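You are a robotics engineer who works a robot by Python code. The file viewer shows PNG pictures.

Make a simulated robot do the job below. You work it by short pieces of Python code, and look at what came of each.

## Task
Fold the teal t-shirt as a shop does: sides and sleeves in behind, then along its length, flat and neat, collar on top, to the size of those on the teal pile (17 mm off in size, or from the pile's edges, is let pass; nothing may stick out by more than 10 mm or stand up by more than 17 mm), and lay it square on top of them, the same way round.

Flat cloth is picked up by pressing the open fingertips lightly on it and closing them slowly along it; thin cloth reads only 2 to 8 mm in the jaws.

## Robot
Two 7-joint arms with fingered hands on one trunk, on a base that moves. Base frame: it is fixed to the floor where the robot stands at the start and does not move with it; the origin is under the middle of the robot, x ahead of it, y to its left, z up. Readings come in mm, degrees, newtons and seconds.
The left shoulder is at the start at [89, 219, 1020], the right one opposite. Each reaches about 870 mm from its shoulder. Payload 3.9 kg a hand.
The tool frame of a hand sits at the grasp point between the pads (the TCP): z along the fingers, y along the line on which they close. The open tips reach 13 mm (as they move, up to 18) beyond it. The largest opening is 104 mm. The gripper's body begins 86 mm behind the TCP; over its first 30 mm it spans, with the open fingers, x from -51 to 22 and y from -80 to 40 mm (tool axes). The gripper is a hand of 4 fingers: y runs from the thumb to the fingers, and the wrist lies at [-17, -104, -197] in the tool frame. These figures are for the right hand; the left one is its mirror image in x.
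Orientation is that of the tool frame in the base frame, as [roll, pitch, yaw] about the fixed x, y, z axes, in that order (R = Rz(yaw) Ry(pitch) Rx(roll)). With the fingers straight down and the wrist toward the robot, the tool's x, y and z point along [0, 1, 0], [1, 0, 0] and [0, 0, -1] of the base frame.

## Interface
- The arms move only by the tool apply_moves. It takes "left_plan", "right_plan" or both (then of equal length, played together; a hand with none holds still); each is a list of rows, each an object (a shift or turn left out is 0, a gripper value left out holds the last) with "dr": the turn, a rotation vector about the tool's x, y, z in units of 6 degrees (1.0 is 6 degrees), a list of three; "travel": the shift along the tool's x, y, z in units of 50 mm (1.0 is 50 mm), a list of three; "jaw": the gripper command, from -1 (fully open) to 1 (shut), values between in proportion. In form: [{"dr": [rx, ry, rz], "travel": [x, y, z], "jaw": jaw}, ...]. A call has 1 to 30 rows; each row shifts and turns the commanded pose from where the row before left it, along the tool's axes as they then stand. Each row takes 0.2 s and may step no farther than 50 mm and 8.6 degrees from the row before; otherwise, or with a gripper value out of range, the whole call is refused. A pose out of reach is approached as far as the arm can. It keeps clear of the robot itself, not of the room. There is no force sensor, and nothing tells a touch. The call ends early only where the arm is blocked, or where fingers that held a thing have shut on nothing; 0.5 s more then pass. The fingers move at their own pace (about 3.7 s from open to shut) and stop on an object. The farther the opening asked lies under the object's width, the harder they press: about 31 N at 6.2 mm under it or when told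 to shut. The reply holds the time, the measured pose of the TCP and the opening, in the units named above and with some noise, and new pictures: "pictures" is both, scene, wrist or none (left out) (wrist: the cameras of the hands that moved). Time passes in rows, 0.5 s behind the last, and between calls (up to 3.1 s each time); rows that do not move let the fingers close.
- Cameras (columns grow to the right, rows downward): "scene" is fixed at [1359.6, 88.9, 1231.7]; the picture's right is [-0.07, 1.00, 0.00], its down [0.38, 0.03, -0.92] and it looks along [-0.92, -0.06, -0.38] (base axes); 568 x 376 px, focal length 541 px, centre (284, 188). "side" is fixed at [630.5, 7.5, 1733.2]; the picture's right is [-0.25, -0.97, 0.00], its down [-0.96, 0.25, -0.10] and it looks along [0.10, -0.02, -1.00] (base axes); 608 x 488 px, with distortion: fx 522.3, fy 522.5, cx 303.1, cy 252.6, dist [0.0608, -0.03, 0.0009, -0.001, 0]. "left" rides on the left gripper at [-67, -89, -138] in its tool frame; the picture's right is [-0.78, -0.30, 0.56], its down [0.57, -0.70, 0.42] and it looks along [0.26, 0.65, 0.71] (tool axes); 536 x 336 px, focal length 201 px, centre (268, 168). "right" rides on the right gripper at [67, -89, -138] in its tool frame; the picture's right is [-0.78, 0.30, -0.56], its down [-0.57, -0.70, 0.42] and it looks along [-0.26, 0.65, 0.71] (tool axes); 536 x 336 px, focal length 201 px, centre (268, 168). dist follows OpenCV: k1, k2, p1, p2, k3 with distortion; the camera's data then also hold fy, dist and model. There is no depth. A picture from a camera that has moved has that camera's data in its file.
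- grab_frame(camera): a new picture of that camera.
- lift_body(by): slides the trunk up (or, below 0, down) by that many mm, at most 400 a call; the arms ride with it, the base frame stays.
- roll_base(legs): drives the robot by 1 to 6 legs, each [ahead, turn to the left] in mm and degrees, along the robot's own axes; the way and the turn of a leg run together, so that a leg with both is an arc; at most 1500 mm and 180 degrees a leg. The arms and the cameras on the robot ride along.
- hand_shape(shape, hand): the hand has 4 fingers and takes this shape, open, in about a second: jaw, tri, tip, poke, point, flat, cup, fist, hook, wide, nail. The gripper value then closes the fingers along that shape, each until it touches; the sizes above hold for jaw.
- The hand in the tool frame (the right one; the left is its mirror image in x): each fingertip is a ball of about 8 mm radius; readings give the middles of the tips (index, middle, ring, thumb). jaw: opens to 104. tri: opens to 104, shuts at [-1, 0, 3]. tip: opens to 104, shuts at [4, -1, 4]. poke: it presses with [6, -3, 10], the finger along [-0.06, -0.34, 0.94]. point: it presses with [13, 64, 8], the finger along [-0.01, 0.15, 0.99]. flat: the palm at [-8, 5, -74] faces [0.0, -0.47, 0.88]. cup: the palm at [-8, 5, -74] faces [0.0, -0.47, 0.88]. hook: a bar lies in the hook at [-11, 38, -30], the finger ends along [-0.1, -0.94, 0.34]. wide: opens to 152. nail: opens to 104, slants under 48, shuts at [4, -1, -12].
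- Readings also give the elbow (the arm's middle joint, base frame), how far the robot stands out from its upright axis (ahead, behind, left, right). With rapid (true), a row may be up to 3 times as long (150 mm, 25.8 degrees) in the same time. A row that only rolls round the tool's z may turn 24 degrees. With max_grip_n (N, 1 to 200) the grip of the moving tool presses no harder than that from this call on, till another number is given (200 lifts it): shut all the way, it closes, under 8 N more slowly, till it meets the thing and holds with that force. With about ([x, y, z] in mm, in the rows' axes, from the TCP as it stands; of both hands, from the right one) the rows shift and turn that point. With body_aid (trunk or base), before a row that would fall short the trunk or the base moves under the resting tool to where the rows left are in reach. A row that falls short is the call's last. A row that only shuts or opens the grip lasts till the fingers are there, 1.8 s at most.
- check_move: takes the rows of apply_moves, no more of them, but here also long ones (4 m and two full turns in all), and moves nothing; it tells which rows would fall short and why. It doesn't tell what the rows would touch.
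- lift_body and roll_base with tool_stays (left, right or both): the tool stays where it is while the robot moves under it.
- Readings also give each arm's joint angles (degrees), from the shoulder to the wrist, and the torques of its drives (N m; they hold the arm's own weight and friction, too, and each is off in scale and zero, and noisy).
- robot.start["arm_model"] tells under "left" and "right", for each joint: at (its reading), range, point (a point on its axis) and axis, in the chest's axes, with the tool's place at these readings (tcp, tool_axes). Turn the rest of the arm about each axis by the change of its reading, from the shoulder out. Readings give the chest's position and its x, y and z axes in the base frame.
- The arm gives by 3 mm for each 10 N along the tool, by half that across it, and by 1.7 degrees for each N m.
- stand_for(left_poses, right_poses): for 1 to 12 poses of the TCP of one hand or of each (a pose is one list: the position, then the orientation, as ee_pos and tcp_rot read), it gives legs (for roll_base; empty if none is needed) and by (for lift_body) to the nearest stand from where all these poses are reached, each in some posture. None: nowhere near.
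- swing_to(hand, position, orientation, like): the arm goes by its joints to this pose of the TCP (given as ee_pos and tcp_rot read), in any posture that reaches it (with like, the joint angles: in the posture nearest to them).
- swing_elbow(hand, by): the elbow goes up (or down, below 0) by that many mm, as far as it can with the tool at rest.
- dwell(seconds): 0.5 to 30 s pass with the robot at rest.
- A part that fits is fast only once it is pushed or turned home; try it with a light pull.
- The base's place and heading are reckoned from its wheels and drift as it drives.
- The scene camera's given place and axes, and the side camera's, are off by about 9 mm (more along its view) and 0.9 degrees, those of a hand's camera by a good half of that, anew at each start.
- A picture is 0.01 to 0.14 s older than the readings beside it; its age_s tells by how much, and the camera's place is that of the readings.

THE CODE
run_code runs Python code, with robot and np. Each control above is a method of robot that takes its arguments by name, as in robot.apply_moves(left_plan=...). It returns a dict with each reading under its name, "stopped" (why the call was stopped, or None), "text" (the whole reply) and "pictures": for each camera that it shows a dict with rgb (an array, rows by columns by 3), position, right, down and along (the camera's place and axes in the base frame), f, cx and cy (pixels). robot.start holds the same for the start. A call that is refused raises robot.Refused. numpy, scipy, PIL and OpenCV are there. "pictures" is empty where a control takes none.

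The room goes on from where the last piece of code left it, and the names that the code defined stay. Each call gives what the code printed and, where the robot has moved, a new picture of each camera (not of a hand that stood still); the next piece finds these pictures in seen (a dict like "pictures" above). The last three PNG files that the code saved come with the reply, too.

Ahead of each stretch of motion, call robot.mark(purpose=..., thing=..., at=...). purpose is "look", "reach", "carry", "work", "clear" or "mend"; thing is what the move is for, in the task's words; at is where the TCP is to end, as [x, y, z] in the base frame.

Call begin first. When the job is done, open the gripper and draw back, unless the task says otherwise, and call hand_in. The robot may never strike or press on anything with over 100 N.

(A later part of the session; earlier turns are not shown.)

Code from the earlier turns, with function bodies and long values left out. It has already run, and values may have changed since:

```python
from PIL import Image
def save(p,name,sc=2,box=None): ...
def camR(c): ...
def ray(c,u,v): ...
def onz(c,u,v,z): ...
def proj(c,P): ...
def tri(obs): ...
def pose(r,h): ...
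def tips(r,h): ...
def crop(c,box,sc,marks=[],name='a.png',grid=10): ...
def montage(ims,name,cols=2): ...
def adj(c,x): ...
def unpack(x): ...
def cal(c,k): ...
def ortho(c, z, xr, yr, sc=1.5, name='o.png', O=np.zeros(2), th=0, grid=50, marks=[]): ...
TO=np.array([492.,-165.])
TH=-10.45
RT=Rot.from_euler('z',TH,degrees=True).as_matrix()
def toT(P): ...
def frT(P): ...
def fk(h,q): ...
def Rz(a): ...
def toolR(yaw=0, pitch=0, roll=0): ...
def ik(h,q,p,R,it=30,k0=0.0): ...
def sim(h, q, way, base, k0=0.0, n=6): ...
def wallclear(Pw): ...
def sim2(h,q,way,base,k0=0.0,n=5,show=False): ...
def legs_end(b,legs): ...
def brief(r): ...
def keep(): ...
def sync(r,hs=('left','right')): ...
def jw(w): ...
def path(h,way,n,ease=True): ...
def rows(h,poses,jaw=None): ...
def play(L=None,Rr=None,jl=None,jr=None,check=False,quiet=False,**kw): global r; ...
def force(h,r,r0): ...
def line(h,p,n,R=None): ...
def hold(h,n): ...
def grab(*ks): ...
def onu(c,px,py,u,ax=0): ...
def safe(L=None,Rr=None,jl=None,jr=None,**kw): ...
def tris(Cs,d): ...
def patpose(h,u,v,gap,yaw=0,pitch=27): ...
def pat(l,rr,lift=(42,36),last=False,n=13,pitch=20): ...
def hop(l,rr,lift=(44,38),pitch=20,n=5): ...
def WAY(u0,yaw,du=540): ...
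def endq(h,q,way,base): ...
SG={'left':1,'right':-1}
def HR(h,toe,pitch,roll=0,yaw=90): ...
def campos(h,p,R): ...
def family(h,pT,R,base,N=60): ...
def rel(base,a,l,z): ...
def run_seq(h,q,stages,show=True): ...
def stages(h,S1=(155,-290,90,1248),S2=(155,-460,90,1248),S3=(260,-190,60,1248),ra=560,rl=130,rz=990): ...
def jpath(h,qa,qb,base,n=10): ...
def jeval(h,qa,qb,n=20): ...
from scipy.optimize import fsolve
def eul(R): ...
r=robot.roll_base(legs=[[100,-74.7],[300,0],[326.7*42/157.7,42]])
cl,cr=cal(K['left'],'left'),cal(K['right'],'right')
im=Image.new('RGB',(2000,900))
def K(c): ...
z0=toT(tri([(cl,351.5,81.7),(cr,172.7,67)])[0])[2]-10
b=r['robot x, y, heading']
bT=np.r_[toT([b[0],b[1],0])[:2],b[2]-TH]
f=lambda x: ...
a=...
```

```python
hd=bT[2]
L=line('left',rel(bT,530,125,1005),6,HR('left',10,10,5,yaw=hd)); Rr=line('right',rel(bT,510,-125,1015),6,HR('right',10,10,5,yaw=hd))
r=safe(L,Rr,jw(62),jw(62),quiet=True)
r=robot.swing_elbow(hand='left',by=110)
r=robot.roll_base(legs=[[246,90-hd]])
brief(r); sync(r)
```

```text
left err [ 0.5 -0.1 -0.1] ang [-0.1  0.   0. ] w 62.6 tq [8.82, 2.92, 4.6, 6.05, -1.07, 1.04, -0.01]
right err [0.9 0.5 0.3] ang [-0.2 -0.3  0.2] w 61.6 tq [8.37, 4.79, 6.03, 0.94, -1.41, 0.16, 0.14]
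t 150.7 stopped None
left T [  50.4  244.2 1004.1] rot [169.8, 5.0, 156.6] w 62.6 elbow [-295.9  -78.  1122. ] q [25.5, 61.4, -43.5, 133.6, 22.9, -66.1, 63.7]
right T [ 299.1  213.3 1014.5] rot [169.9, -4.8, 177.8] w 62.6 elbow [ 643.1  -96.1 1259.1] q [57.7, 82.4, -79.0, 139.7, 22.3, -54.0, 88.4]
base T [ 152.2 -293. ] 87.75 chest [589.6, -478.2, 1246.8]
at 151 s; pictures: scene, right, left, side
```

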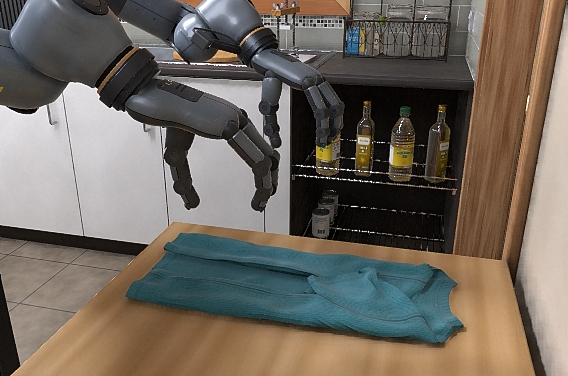

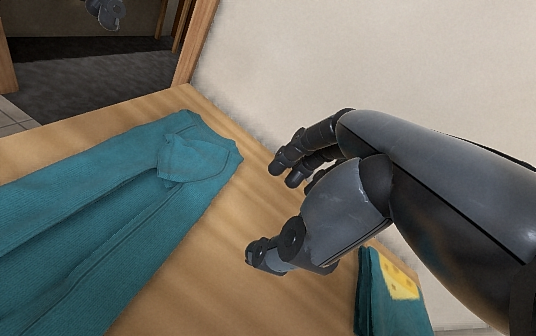

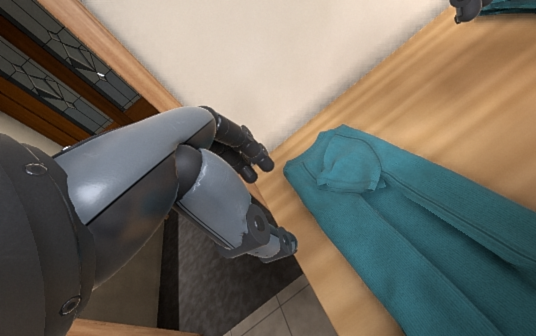

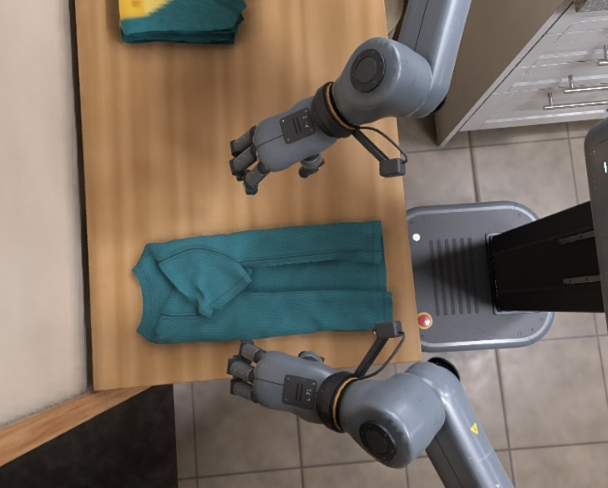

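```python
TO0,TH0,RT0=TO.copy(),TH,RT.copy()
def toW(P): return (np.array(P,float)-np.r_[TO0,0])@RT0
def frW(P): return np.array(P,float)@RT0.T+np.r_[TO0,0]
KK=keep(); cl,cr,cs,cc=cal(KK['left'],'left'),cal(KK['right'],'right'),cal(KK['side'],'side'),cal(KK['scene'],'scene')
ims=[ortho(cl,826,(-30,330),(20,600),1.7,None,TO,TH,50),ortho(cr,826,(-30,330),(20,600),1.7,None,TO,TH,50),ortho(cs,826,(-30,330),(20,600),1.7,None,TO0,TH0,50)]
im=Image.new('RGB',(ims[0].width,3*ims[0].height))
for i,x in enumerate(ims): im.paste(x,(0,i*x.height))
im.save('a.png')
tp=np.vstack([tips(r,'left'),tips(r,'right')]); print(toT(tp))
a=crop(cs,(210,120,340,210),6,proj(cs,tp),None); b=crop(cs,(210,320,340,410),6,proj(cs,tp),None); c_=crop(cc,(150,90,370,230),5,proj(cc,tp),None)
im=Image.new('RGB',(1900,1080)); im.paste(a,(0,0)); im.paste(b,(0,540)); im.paste(c_,(790,0)); im.save('b.png')
```

```text
[[  68.   278.9 1008.3]
 [  48.7  284.6 1006.3]
 [  26.6  289.3 1006.6]
 [  42.8  205.9  994. ]
 [ 284.   249.7 1017.8]
 [ 305.6  252.7 1016. ]
 [ 326.6  256.9 1018.1]
 [ 304.3  175.6 1004.6]]
at 151 s; pictures: a.png, b.png
```

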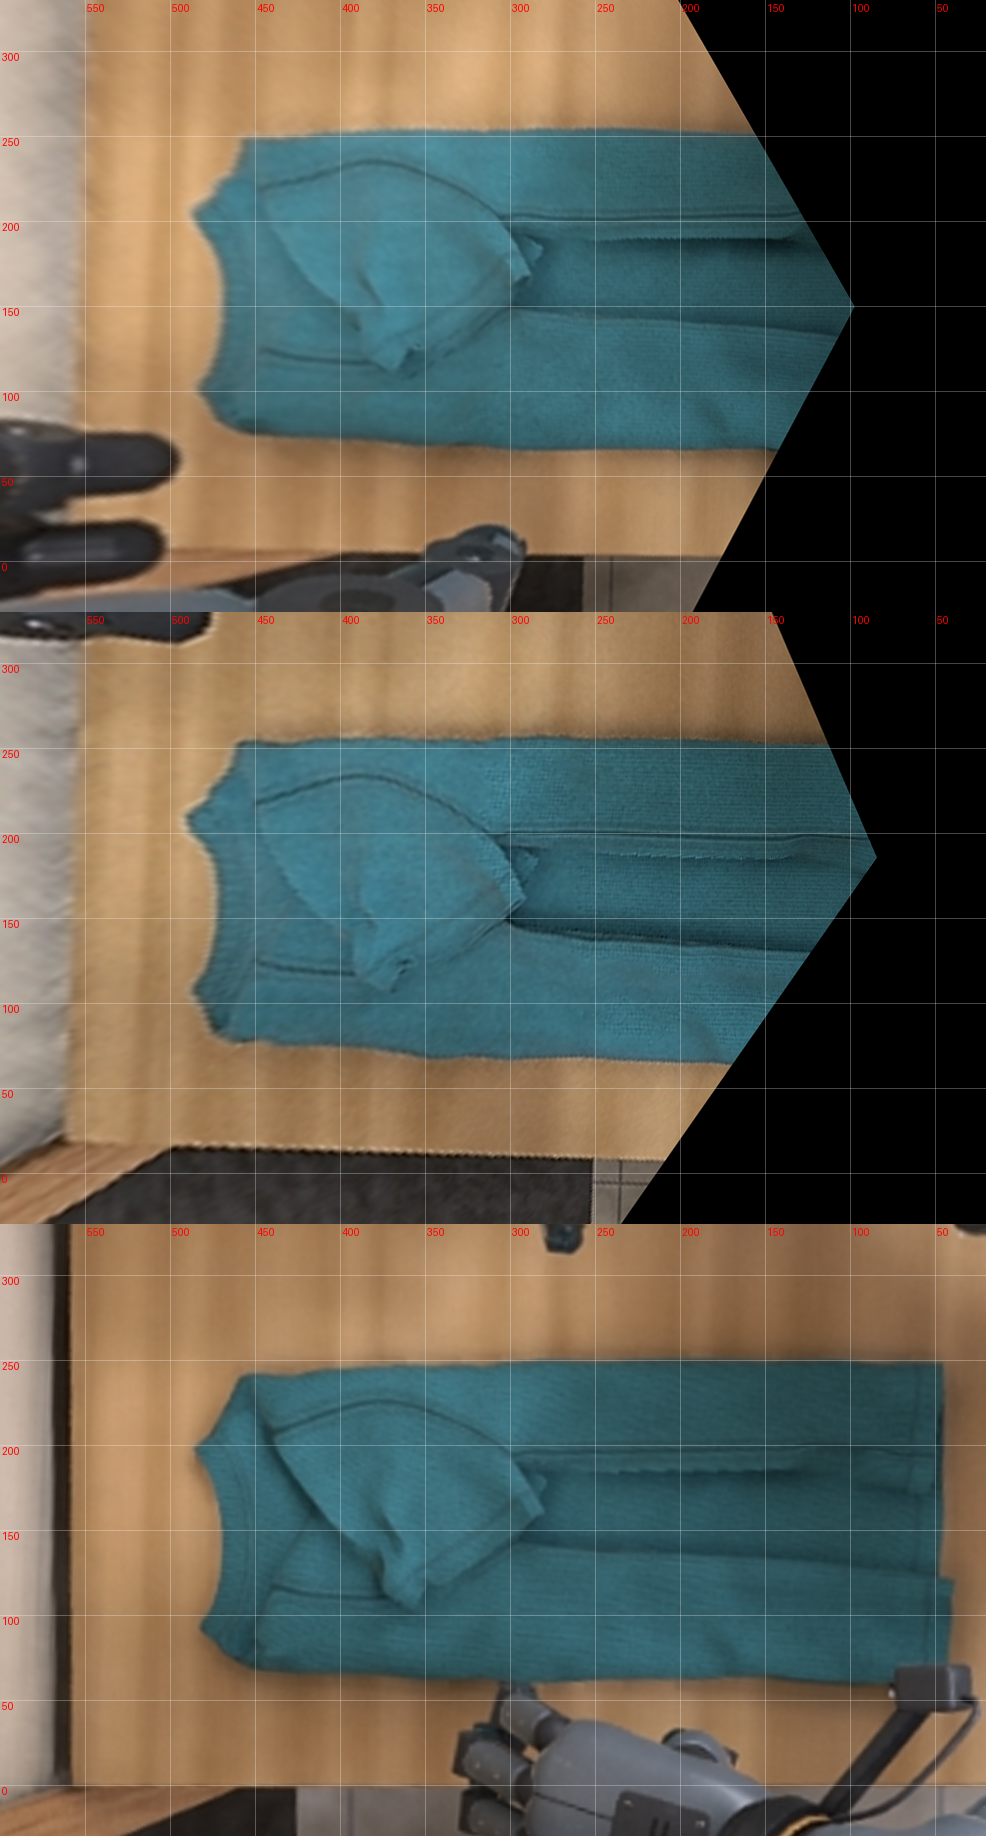

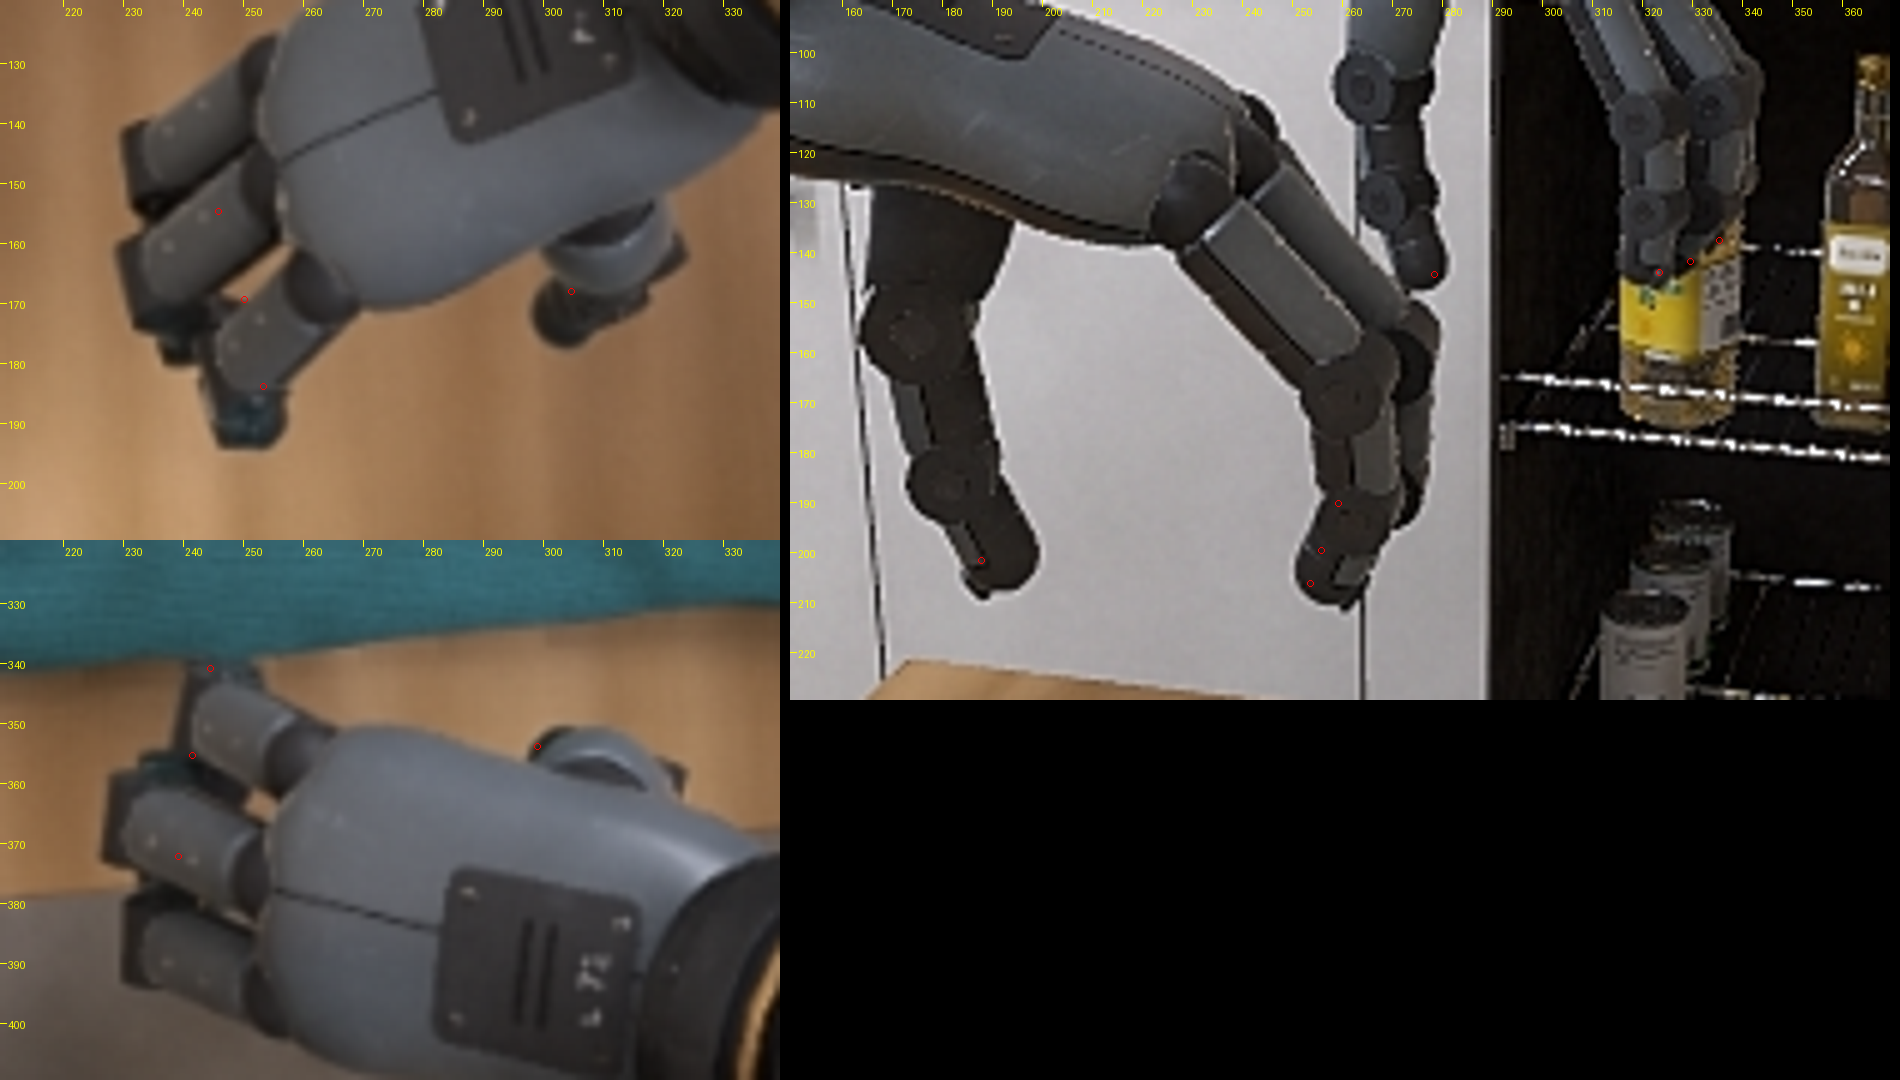

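```python
def reframe(told,world,dth):
    """told T point -> should read world; rotate frame by dth"""
    global TO,TH,RT
    P=frT([told[0],told[1],0]); TH=TH+dth; RT=Rz(TH); TO=(P-RT@np.array([world[0],world[1],0.]))[:2]
reframe((163.5,472),(155,470),-1.0); sync(r); brief(r)
def thumbpose(h,u,v,z,w,R):
    # TCP such that the thumb ball sits over (u,v)
    d=R@np.array([0,-(w/2+8),3.]); return (np.array([u-d[0],v-d[1],z]),R)
PR={h:HR(h,6,-3,7) for h in SG}
TP={'left':(81,431),'right':(229,431)}
pre={h:thumbpose(h,*TP[h],866,50,PR[h]) for h in SG}
print(pre['left'][0],pre['right'][0],np.linalg.norm(campos('left',*pre['left'])-campos('right',*pre['right'])))
L=path('left',[(np.array([70,400,930.]),HR('left',8,2,6)),pre['left']],13); Rr=path('right',[(np.array([245,390,935.]),HR('right',8,2,6)),pre['right']],13)
robot.mark(purpose='reach',thing='shoulders of the teal t-shirt',at=frT(pre['left'][0]).tolist())
x=safe(L,Rr,jw(50),jw(50))
```

```text
t 150.7 stopped None
left T [  45.9  240.3 1004.1] rot [169.8, 5.0, 156.6] w 62.6 elbow [-294.7  -87.9 1122. ] q [25.5, 61.4, -43.5, 133.6, 22.9, -66.1, 63.7]
right T [ 295.1  213.7 1014.5] rot [169.9, -4.8, 177.8] w 62.6 elbow [ 644.4  -89.6 1259.1] q [57.7, 82.4, -79.0, 139.7, 22.3, -54.0, 88.4]
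base T [ 157. -295.] 88.75 chest [589.6, -478.2, 1246.8]
[ 84.1 464.  866. ] [225.9 464.  866. ] 59.97689484179557
t 153.7 stopped None
left T [ 84.6 463.6 866.1] rot [-177.0, 6.8, 162.9] w 49.3 elbow [ -97.5   53.  1119.2] q [57.0, 22.2, -55.2, 52.2, 44.1, -49.0, 40.0]
right T [225.9 463.7 865.9] rot [-177.0, -7.2, 174.1] w 49.7 elbow [ 410.8   66.2 1170.2] q [70.7, 22.7, -84.3, 48.6, 65.5, -38.0, 48.3]
base T [ 157. -295.] 88.75 chest [590.1, -478.1, 1246.8]
left err [ 0.5 -0.4  0.1] ang [-0.   0.2  0. ] w 49.3 tq [19.02, 5.19, 5.7, 3.75, -1.01, 0.84, 0.03]
right err [-0.  -0.2 -0.1] ang [-0.   0.2  0.1] w 49.7 tq [17.95, 4.8, 4.41, -0.56, -1.23, 0.64, 0.17]
at 154 s; pictures: scene, right, left, side
```

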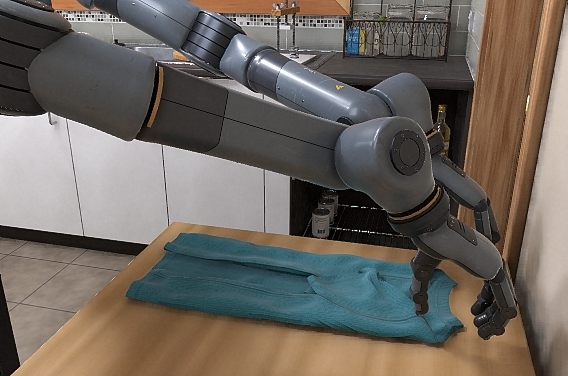

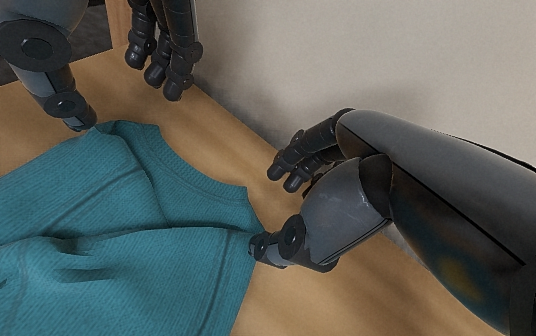

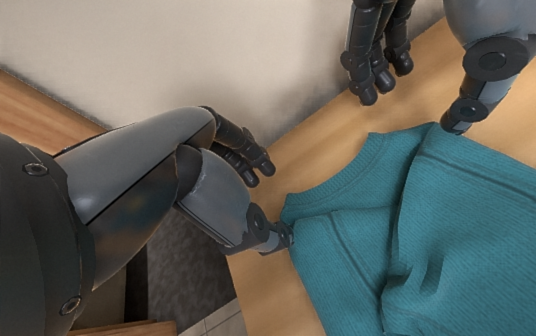

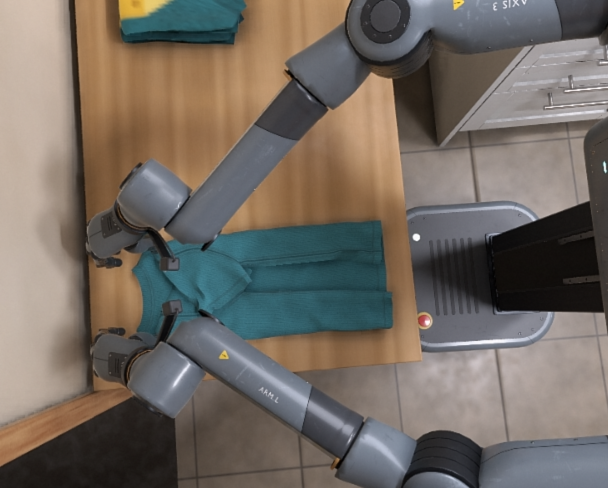

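```python
KK=keep(); cl,cr,cs,cc=cal(KK['left'],'left'),cal(KK['right'],'right'),cal(KK['side'],'side'),cal(KK['scene'],'scene')
tp=np.vstack([tips(r,'left'),tips(r,'right')]); tT=toT(tp); print(tT)
ims=[ortho(cl,830,(30,290),(340,540),3.5,None,TO,TH,20,tT),ortho(cr,830,(30,290),(340,540),3.5,None,TO,TH,20,tT)]
im=Image.new('RGB',(2*ims[0].width,ims[0].height))
for i,x in enumerate(ims): im.paste(x,(i*x.width,0))
im.save('a.png')
a=crop(cl,(220,60,500,280),3.5,proj(cl,tp),None); b=crop(cr,(50,60,330,280),3.5,proj(cr,tp),None); c_=crop(cc,(390,250,540,360),5,proj(cc,frW(tT)),None)
im=Image.new('RGB',(1960,1330)); im.paste(a,(0,0)); im.paste(b,(980,0)); im.paste(c_,(0,775)); im.save('b.png')
```

```text
[[ 98.7 494.4 861.8]
 [ 77.2 497.6 859.7]
 [ 56.1 499.9 860.2]
 [ 81.3 430.8 864.7]
 [212.2 495.  861.2]
 [232.7 497.5 859.4]
 [254.8 499.7 859.7]
 [228.6 429.6 864.1]]
at 154 s; pictures: a.png, b.png
```

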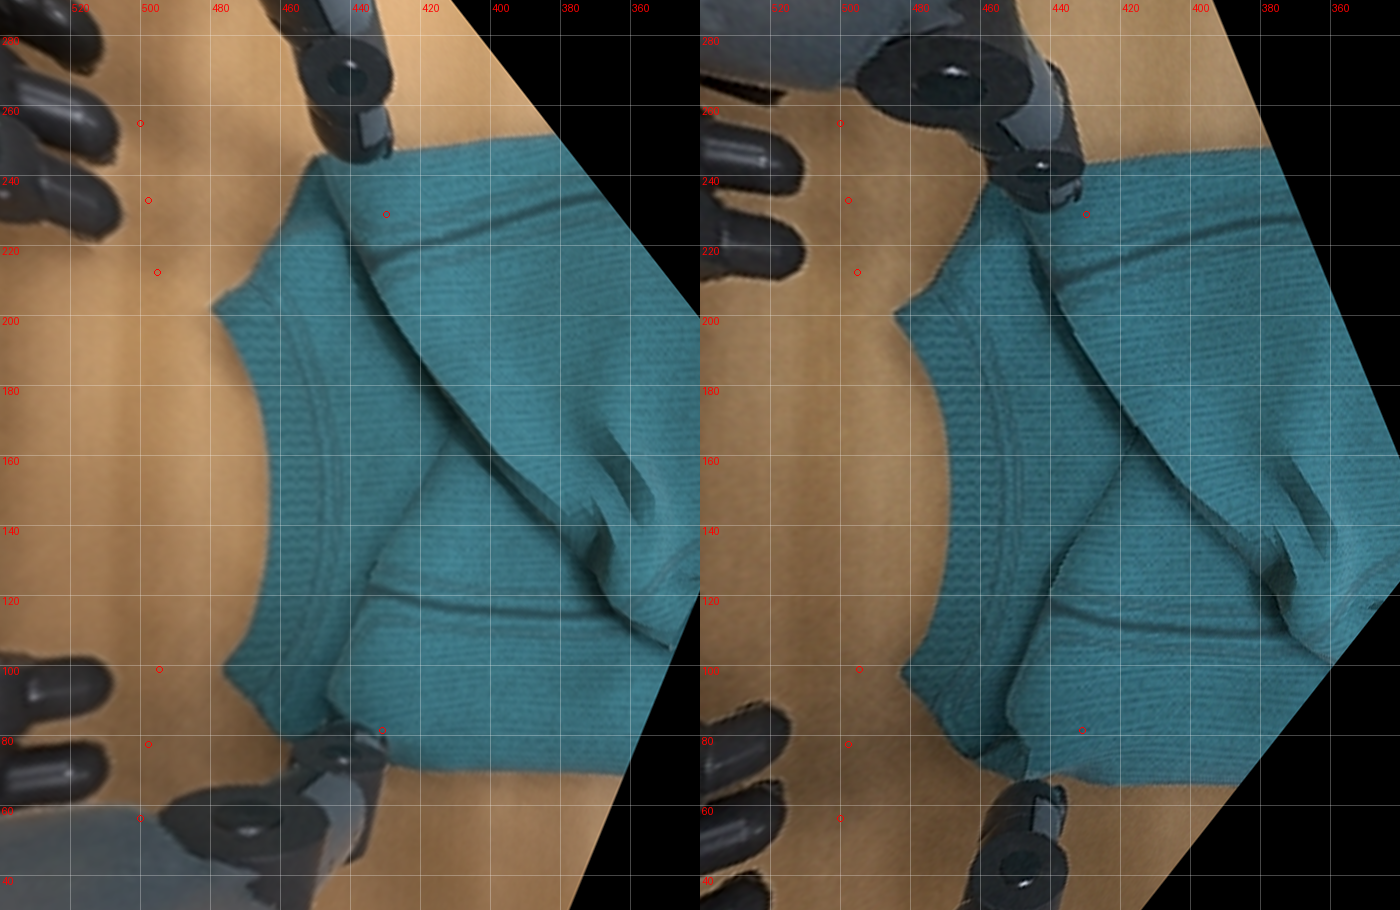

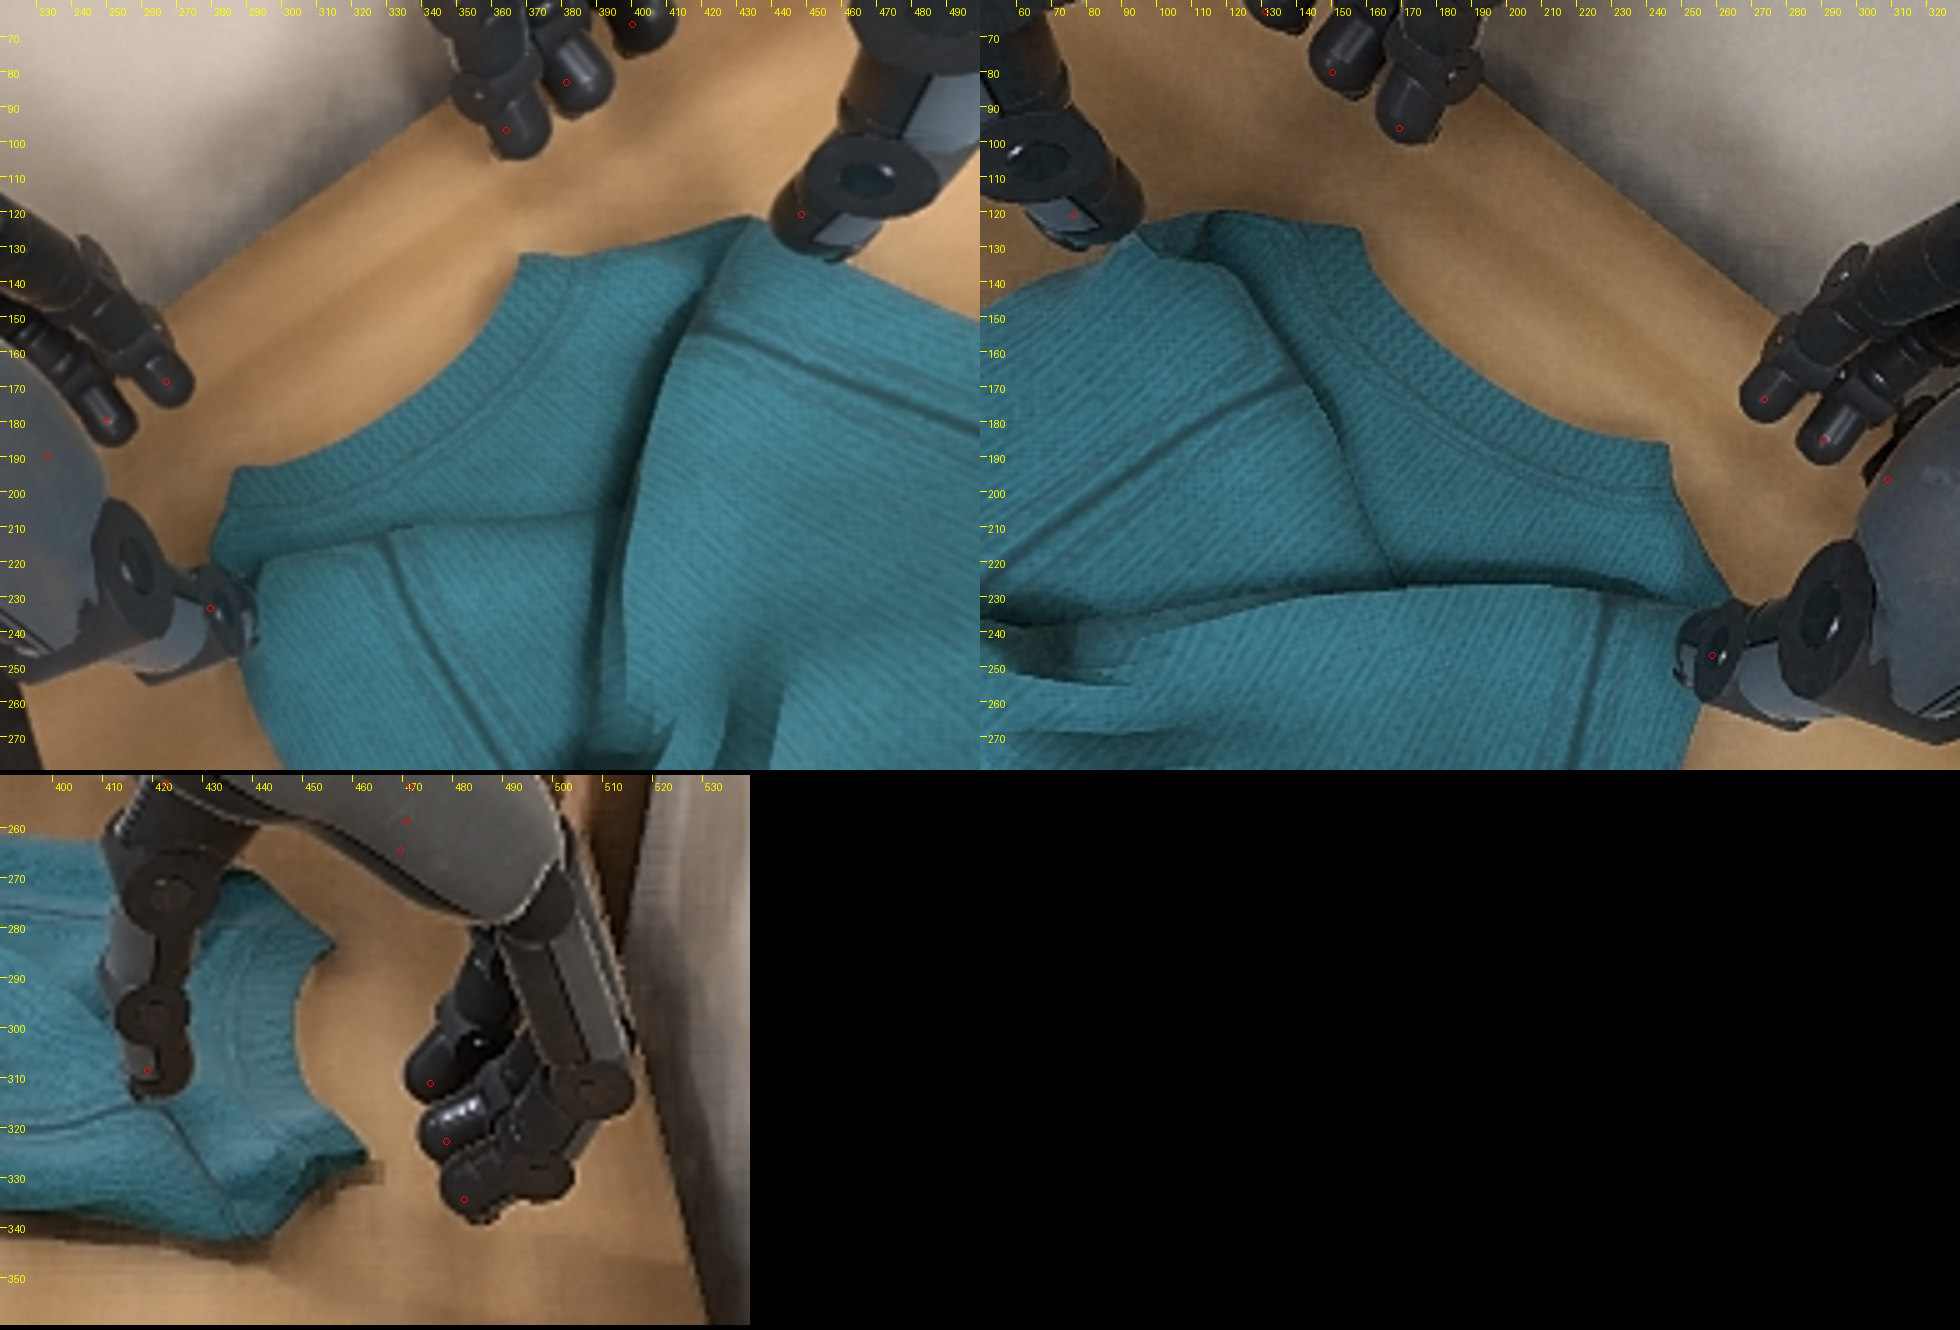

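```python
r0=r
TP={'left':(84,427),'right':(230,428.5)}; ZP={'left':835.,'right':837.}
L=path('left',[thumbpose('left',*TP['left'],ZP['left'],50,PR['left'])],6); Rr=path('right',[thumbpose('right',*TP['right'],ZP['right'],50,PR['right'])],6)
x=safe(L,Rr,quiet=True)
for h in SG: print(h,force(h,r,r0),toT(tips(r,h)))
```

```text
left err [-0.2  0.4  3.5] ang [-0.4  0.3  0. ] w 49.7 tq [15.96, 3.94, 3.49, 3.44, -0.44, 0.4, 0.04]
right err [-0.2 -0.1  2.1] ang [-0.3  0.  -0. ] w 49.7 tq [16.15, 3.08, 3.35, -0.59, -0.8, 0.34, 0.14]
left [-1.  -1.  -4.8] [[100.9 491.2 834.4]
 [ 79.4 494.3 832.8]
 [ 58.3 496.7 832.9]
 [ 83.6 427.6 836.9]]
right [-0.3  1.  -3.4] [[213.1 492.6 834.5]
 [234.3 493.1 832.8]
 [255.7 497.4 833.2]
 [229.6 427.2 837.2]]
at 155 s; pictures: scene, right, left, side
```

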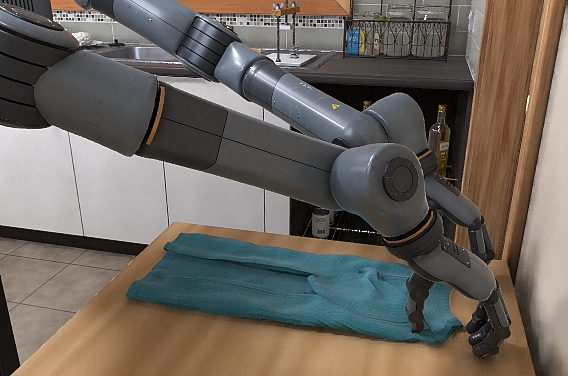

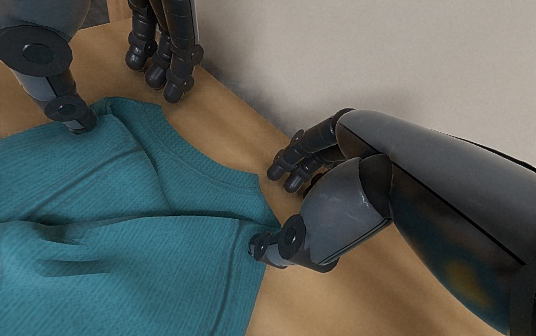

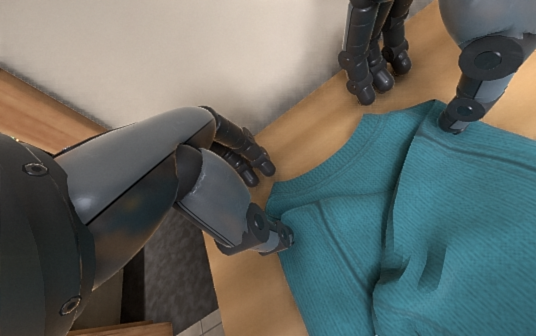

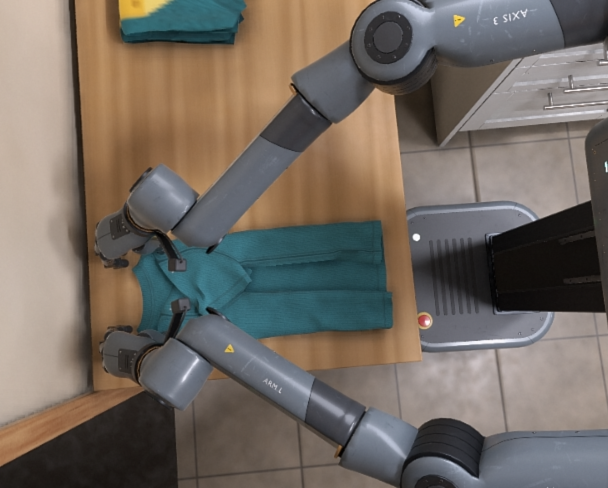

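```python
KK=keep(); cl,cr,cs,cc=cal(KK['left'],'left'),cal(KK['right'],'right'),cal(KK['side'],'side'),cal(KK['scene'],'scene')
a=crop(cl,(220,50,500,270),3.5,[],None); b=crop(cr,(50,50,330,270),3.5,[],None); c_=crop(cc,(390,280,540,376),6,[],None)
im=Image.new('RGB',(1960,1360)); im.paste(a,(0,0)); im.paste(b,(980,0)); im.paste(c_,(0,775)); im.save('b.png')
def wrench(h,r,r0):
    p,R,P,A=fk(h,r[h+'_joint angles']); J=np.hstack([np.cross(A,(p-P)/1000),A])
    d=np.array(r[h+'_joint torques'])-np.array(r0[h+'_joint torques']); w=np.array([.3,.3,.3,.5,2,2,4.])
    x=np.linalg.lstsq(J*w[:,None],d*w,rcond=None)[0]; return R.T@x[:3],R.T@x[3:]
for h in SG: print(wrench(h,r,r0))
```

```text
(array([-0.8, -1.5,  4.8]), array([-0.2,  0. , -0.1]))
(array([ 1.9, 13.7,  7.9]), array([ 2.4, -0.2, -0.1]))
at 155 s; pictures: b.png
```

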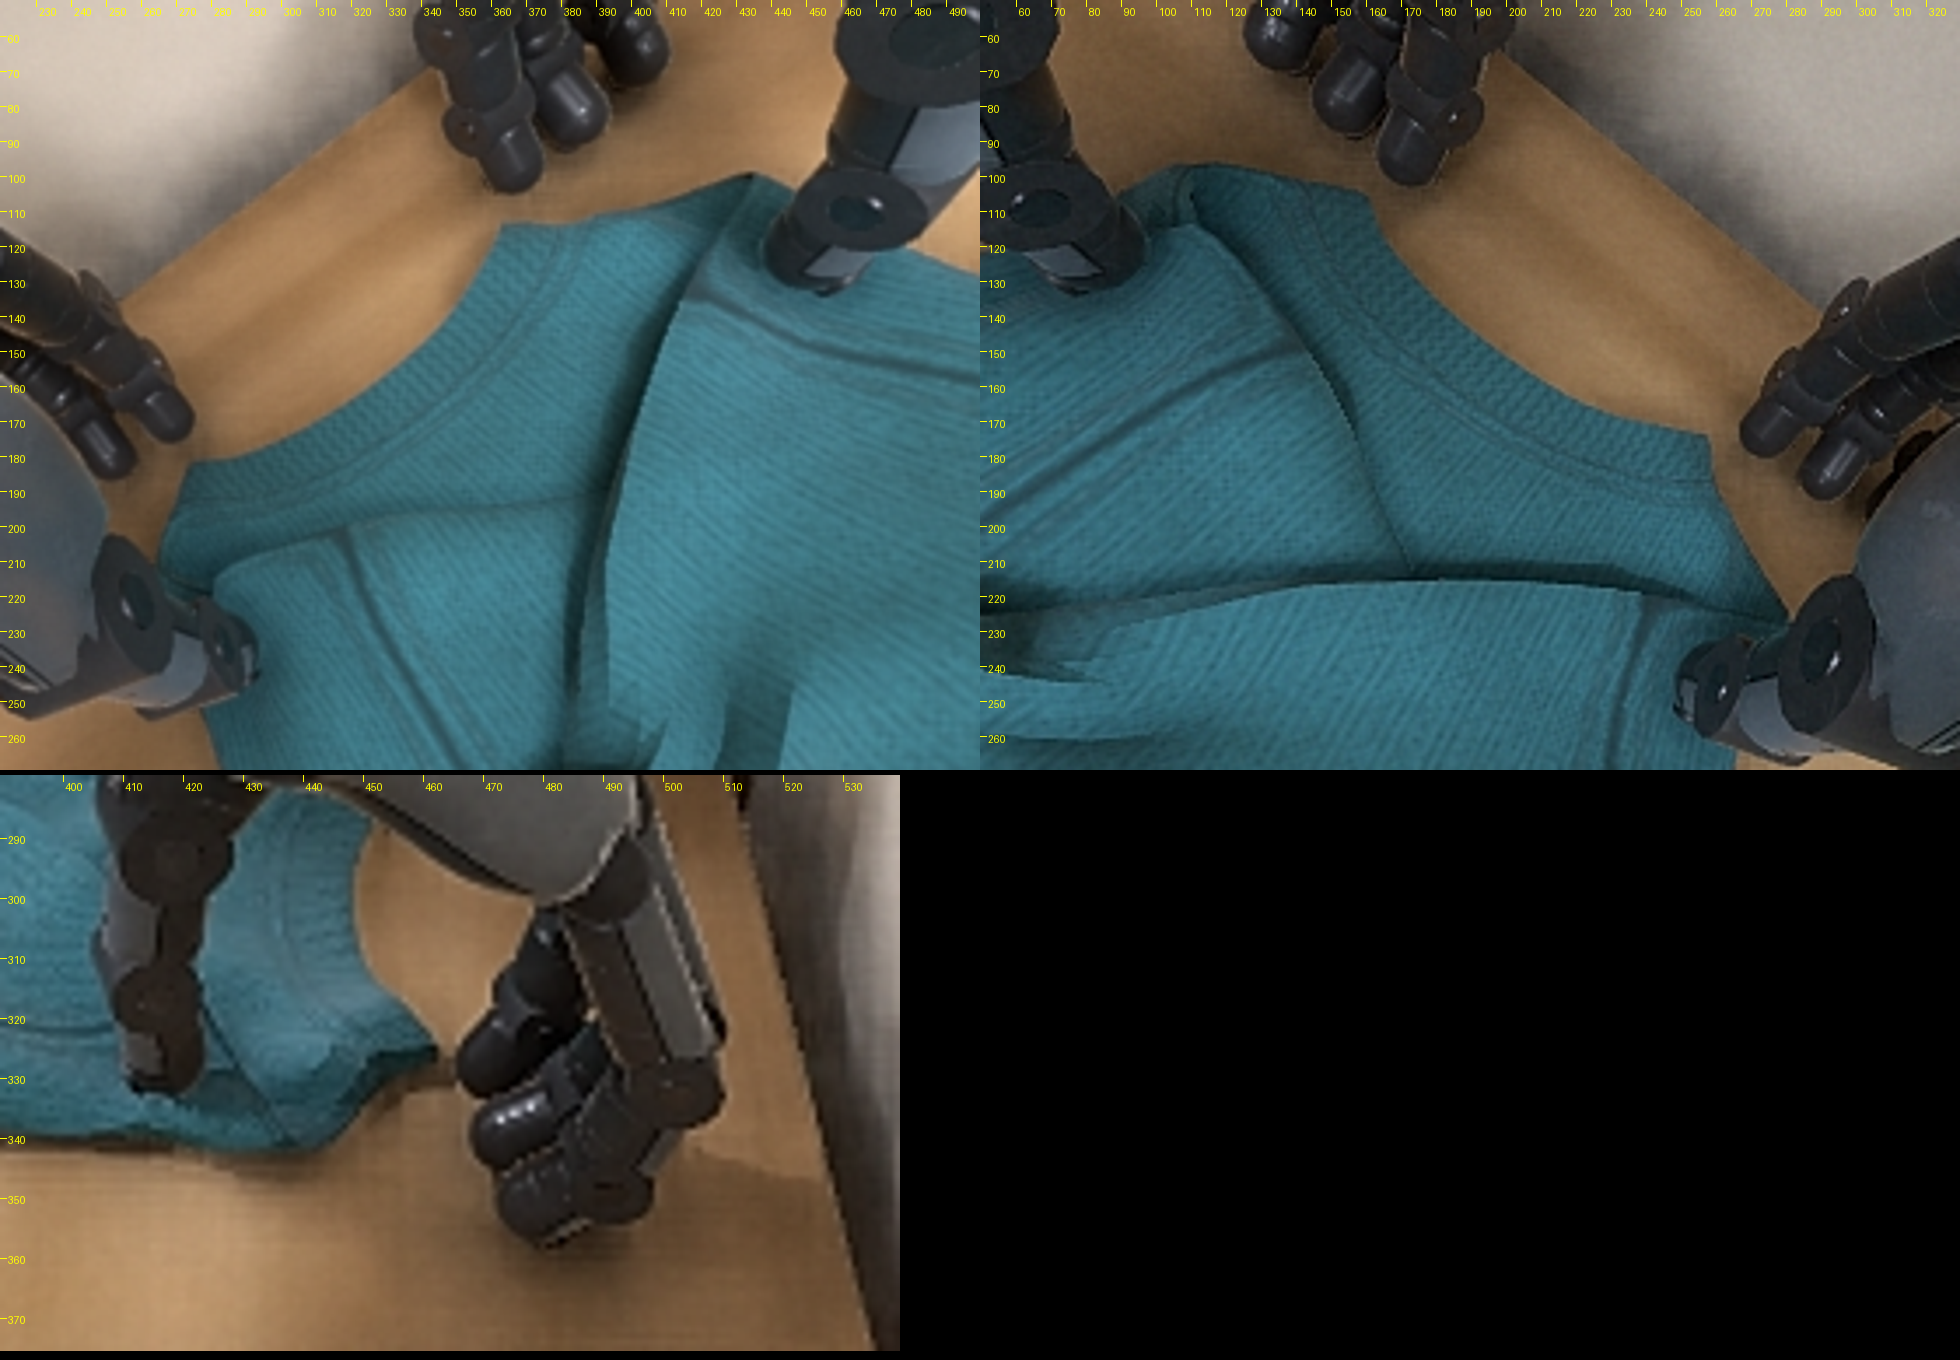

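```python
ws=[46,42,38,34,30,26,22,18,14,9,4,2,2,2]
ZP={'left':835.,'right':836.}
seq={h:[thumbpose(h,*TP[h],ZP[h],w,HR(h,6,-3*w/50,7)) for w in ws] for h in SG}
js=[jw(w) if w>=14 else 1.0 for w in ws]
robot.mark(purpose='reach',thing='shoulders of the teal t-shirt',at=frT(seq['left'][-1][0]).tolist())
x=safe(seq['left'],seq['right'],js,js,quiet=True)
for h in SG: print(h,force(h,r,r0),toT(tips(r,h)))
```

```text
left err [0.7 0.2 1.5] ang [ 0.1 -0.2  0.3] w 3.6 tq [17.57, 4.14, 5.91, 3.58, -0.81, 0.72, -0.01]
right err [-0.1 -0.   0.7] ang [0.1 0.  0. ] w 3.6 tq [16.45, 4.33, 5.25, 0.09, -1.06, 0.31, 0.14]
left [ 0.  -0.8 -2. ] [[ 94.6 444.4 834.8]
 [ 74.5 443.3 833.5]
 [ 56.8 445.6 833.1]
 [ 86.  441.8 838.5]]
right [-3.5 -0.5  0.9] [[220.3 445.7 833.8]
 [239.2 445.3 833.5]
 [259.  447.  832.9]
 [229.3 441.7 838.3]]
at 158 s; pictures: scene, right, left, side
```

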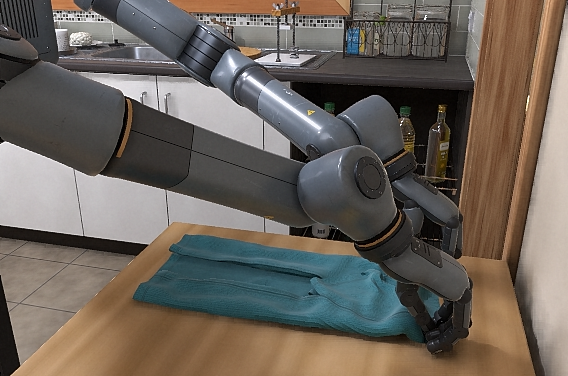

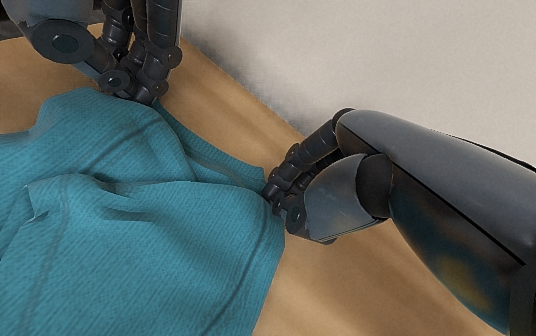

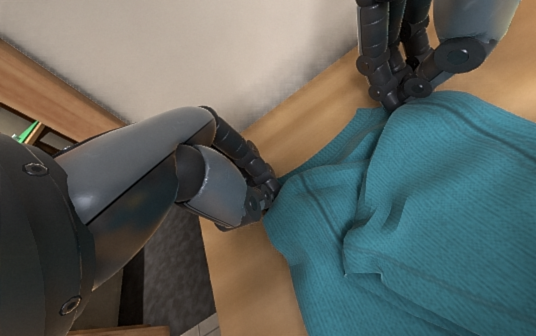

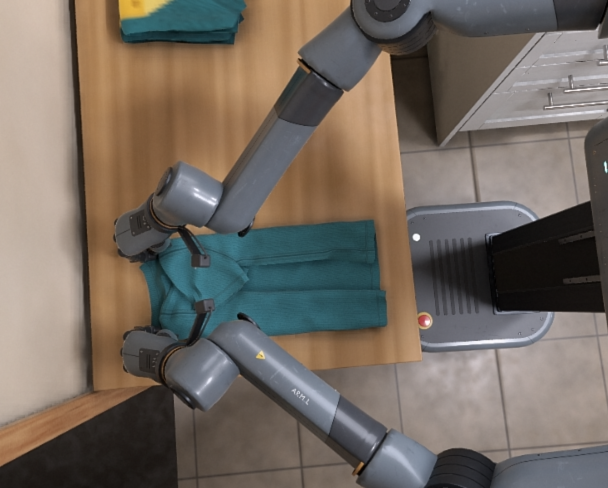

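```python
KK=keep(); cl,cr,cs,cc=cal(KK['left'],'left'),cal(KK['right'],'right'),cal(KK['side'],'side'),cal(KK['scene'],'scene')
a=crop(cl,(220,50,500,270),3.5,[],None); b=crop(cr,(50,50,330,270),3.5,[],None); c_=crop(cc,(350,250,500,376),5,[],None); d_=crop(cs,(110,210,260,380),3.7,[],None)
im=Image.new('RGB',(1960,1410)); im.paste(a,(0,0)); im.paste(b,(980,0)); im.paste(c_,(0,775)); im.paste(d_,(980,775)); im.save('b.png')
print(r['left_fingertips'],r['right_fingertips'])
```

```text
[[-8.1, 9.2, 2.7], [11.7, 5.9, 1.5], [29.5, 6.3, -0.3], [-0.4, 5.7, -2.0]] [[7.7, 9.1, 3.8], [-10.9, 6.8, 1.9], [-30.7, 6.4, 0.0], [-0.2, 4.2, -1.7]]
at 158 s; pictures: b.png
```

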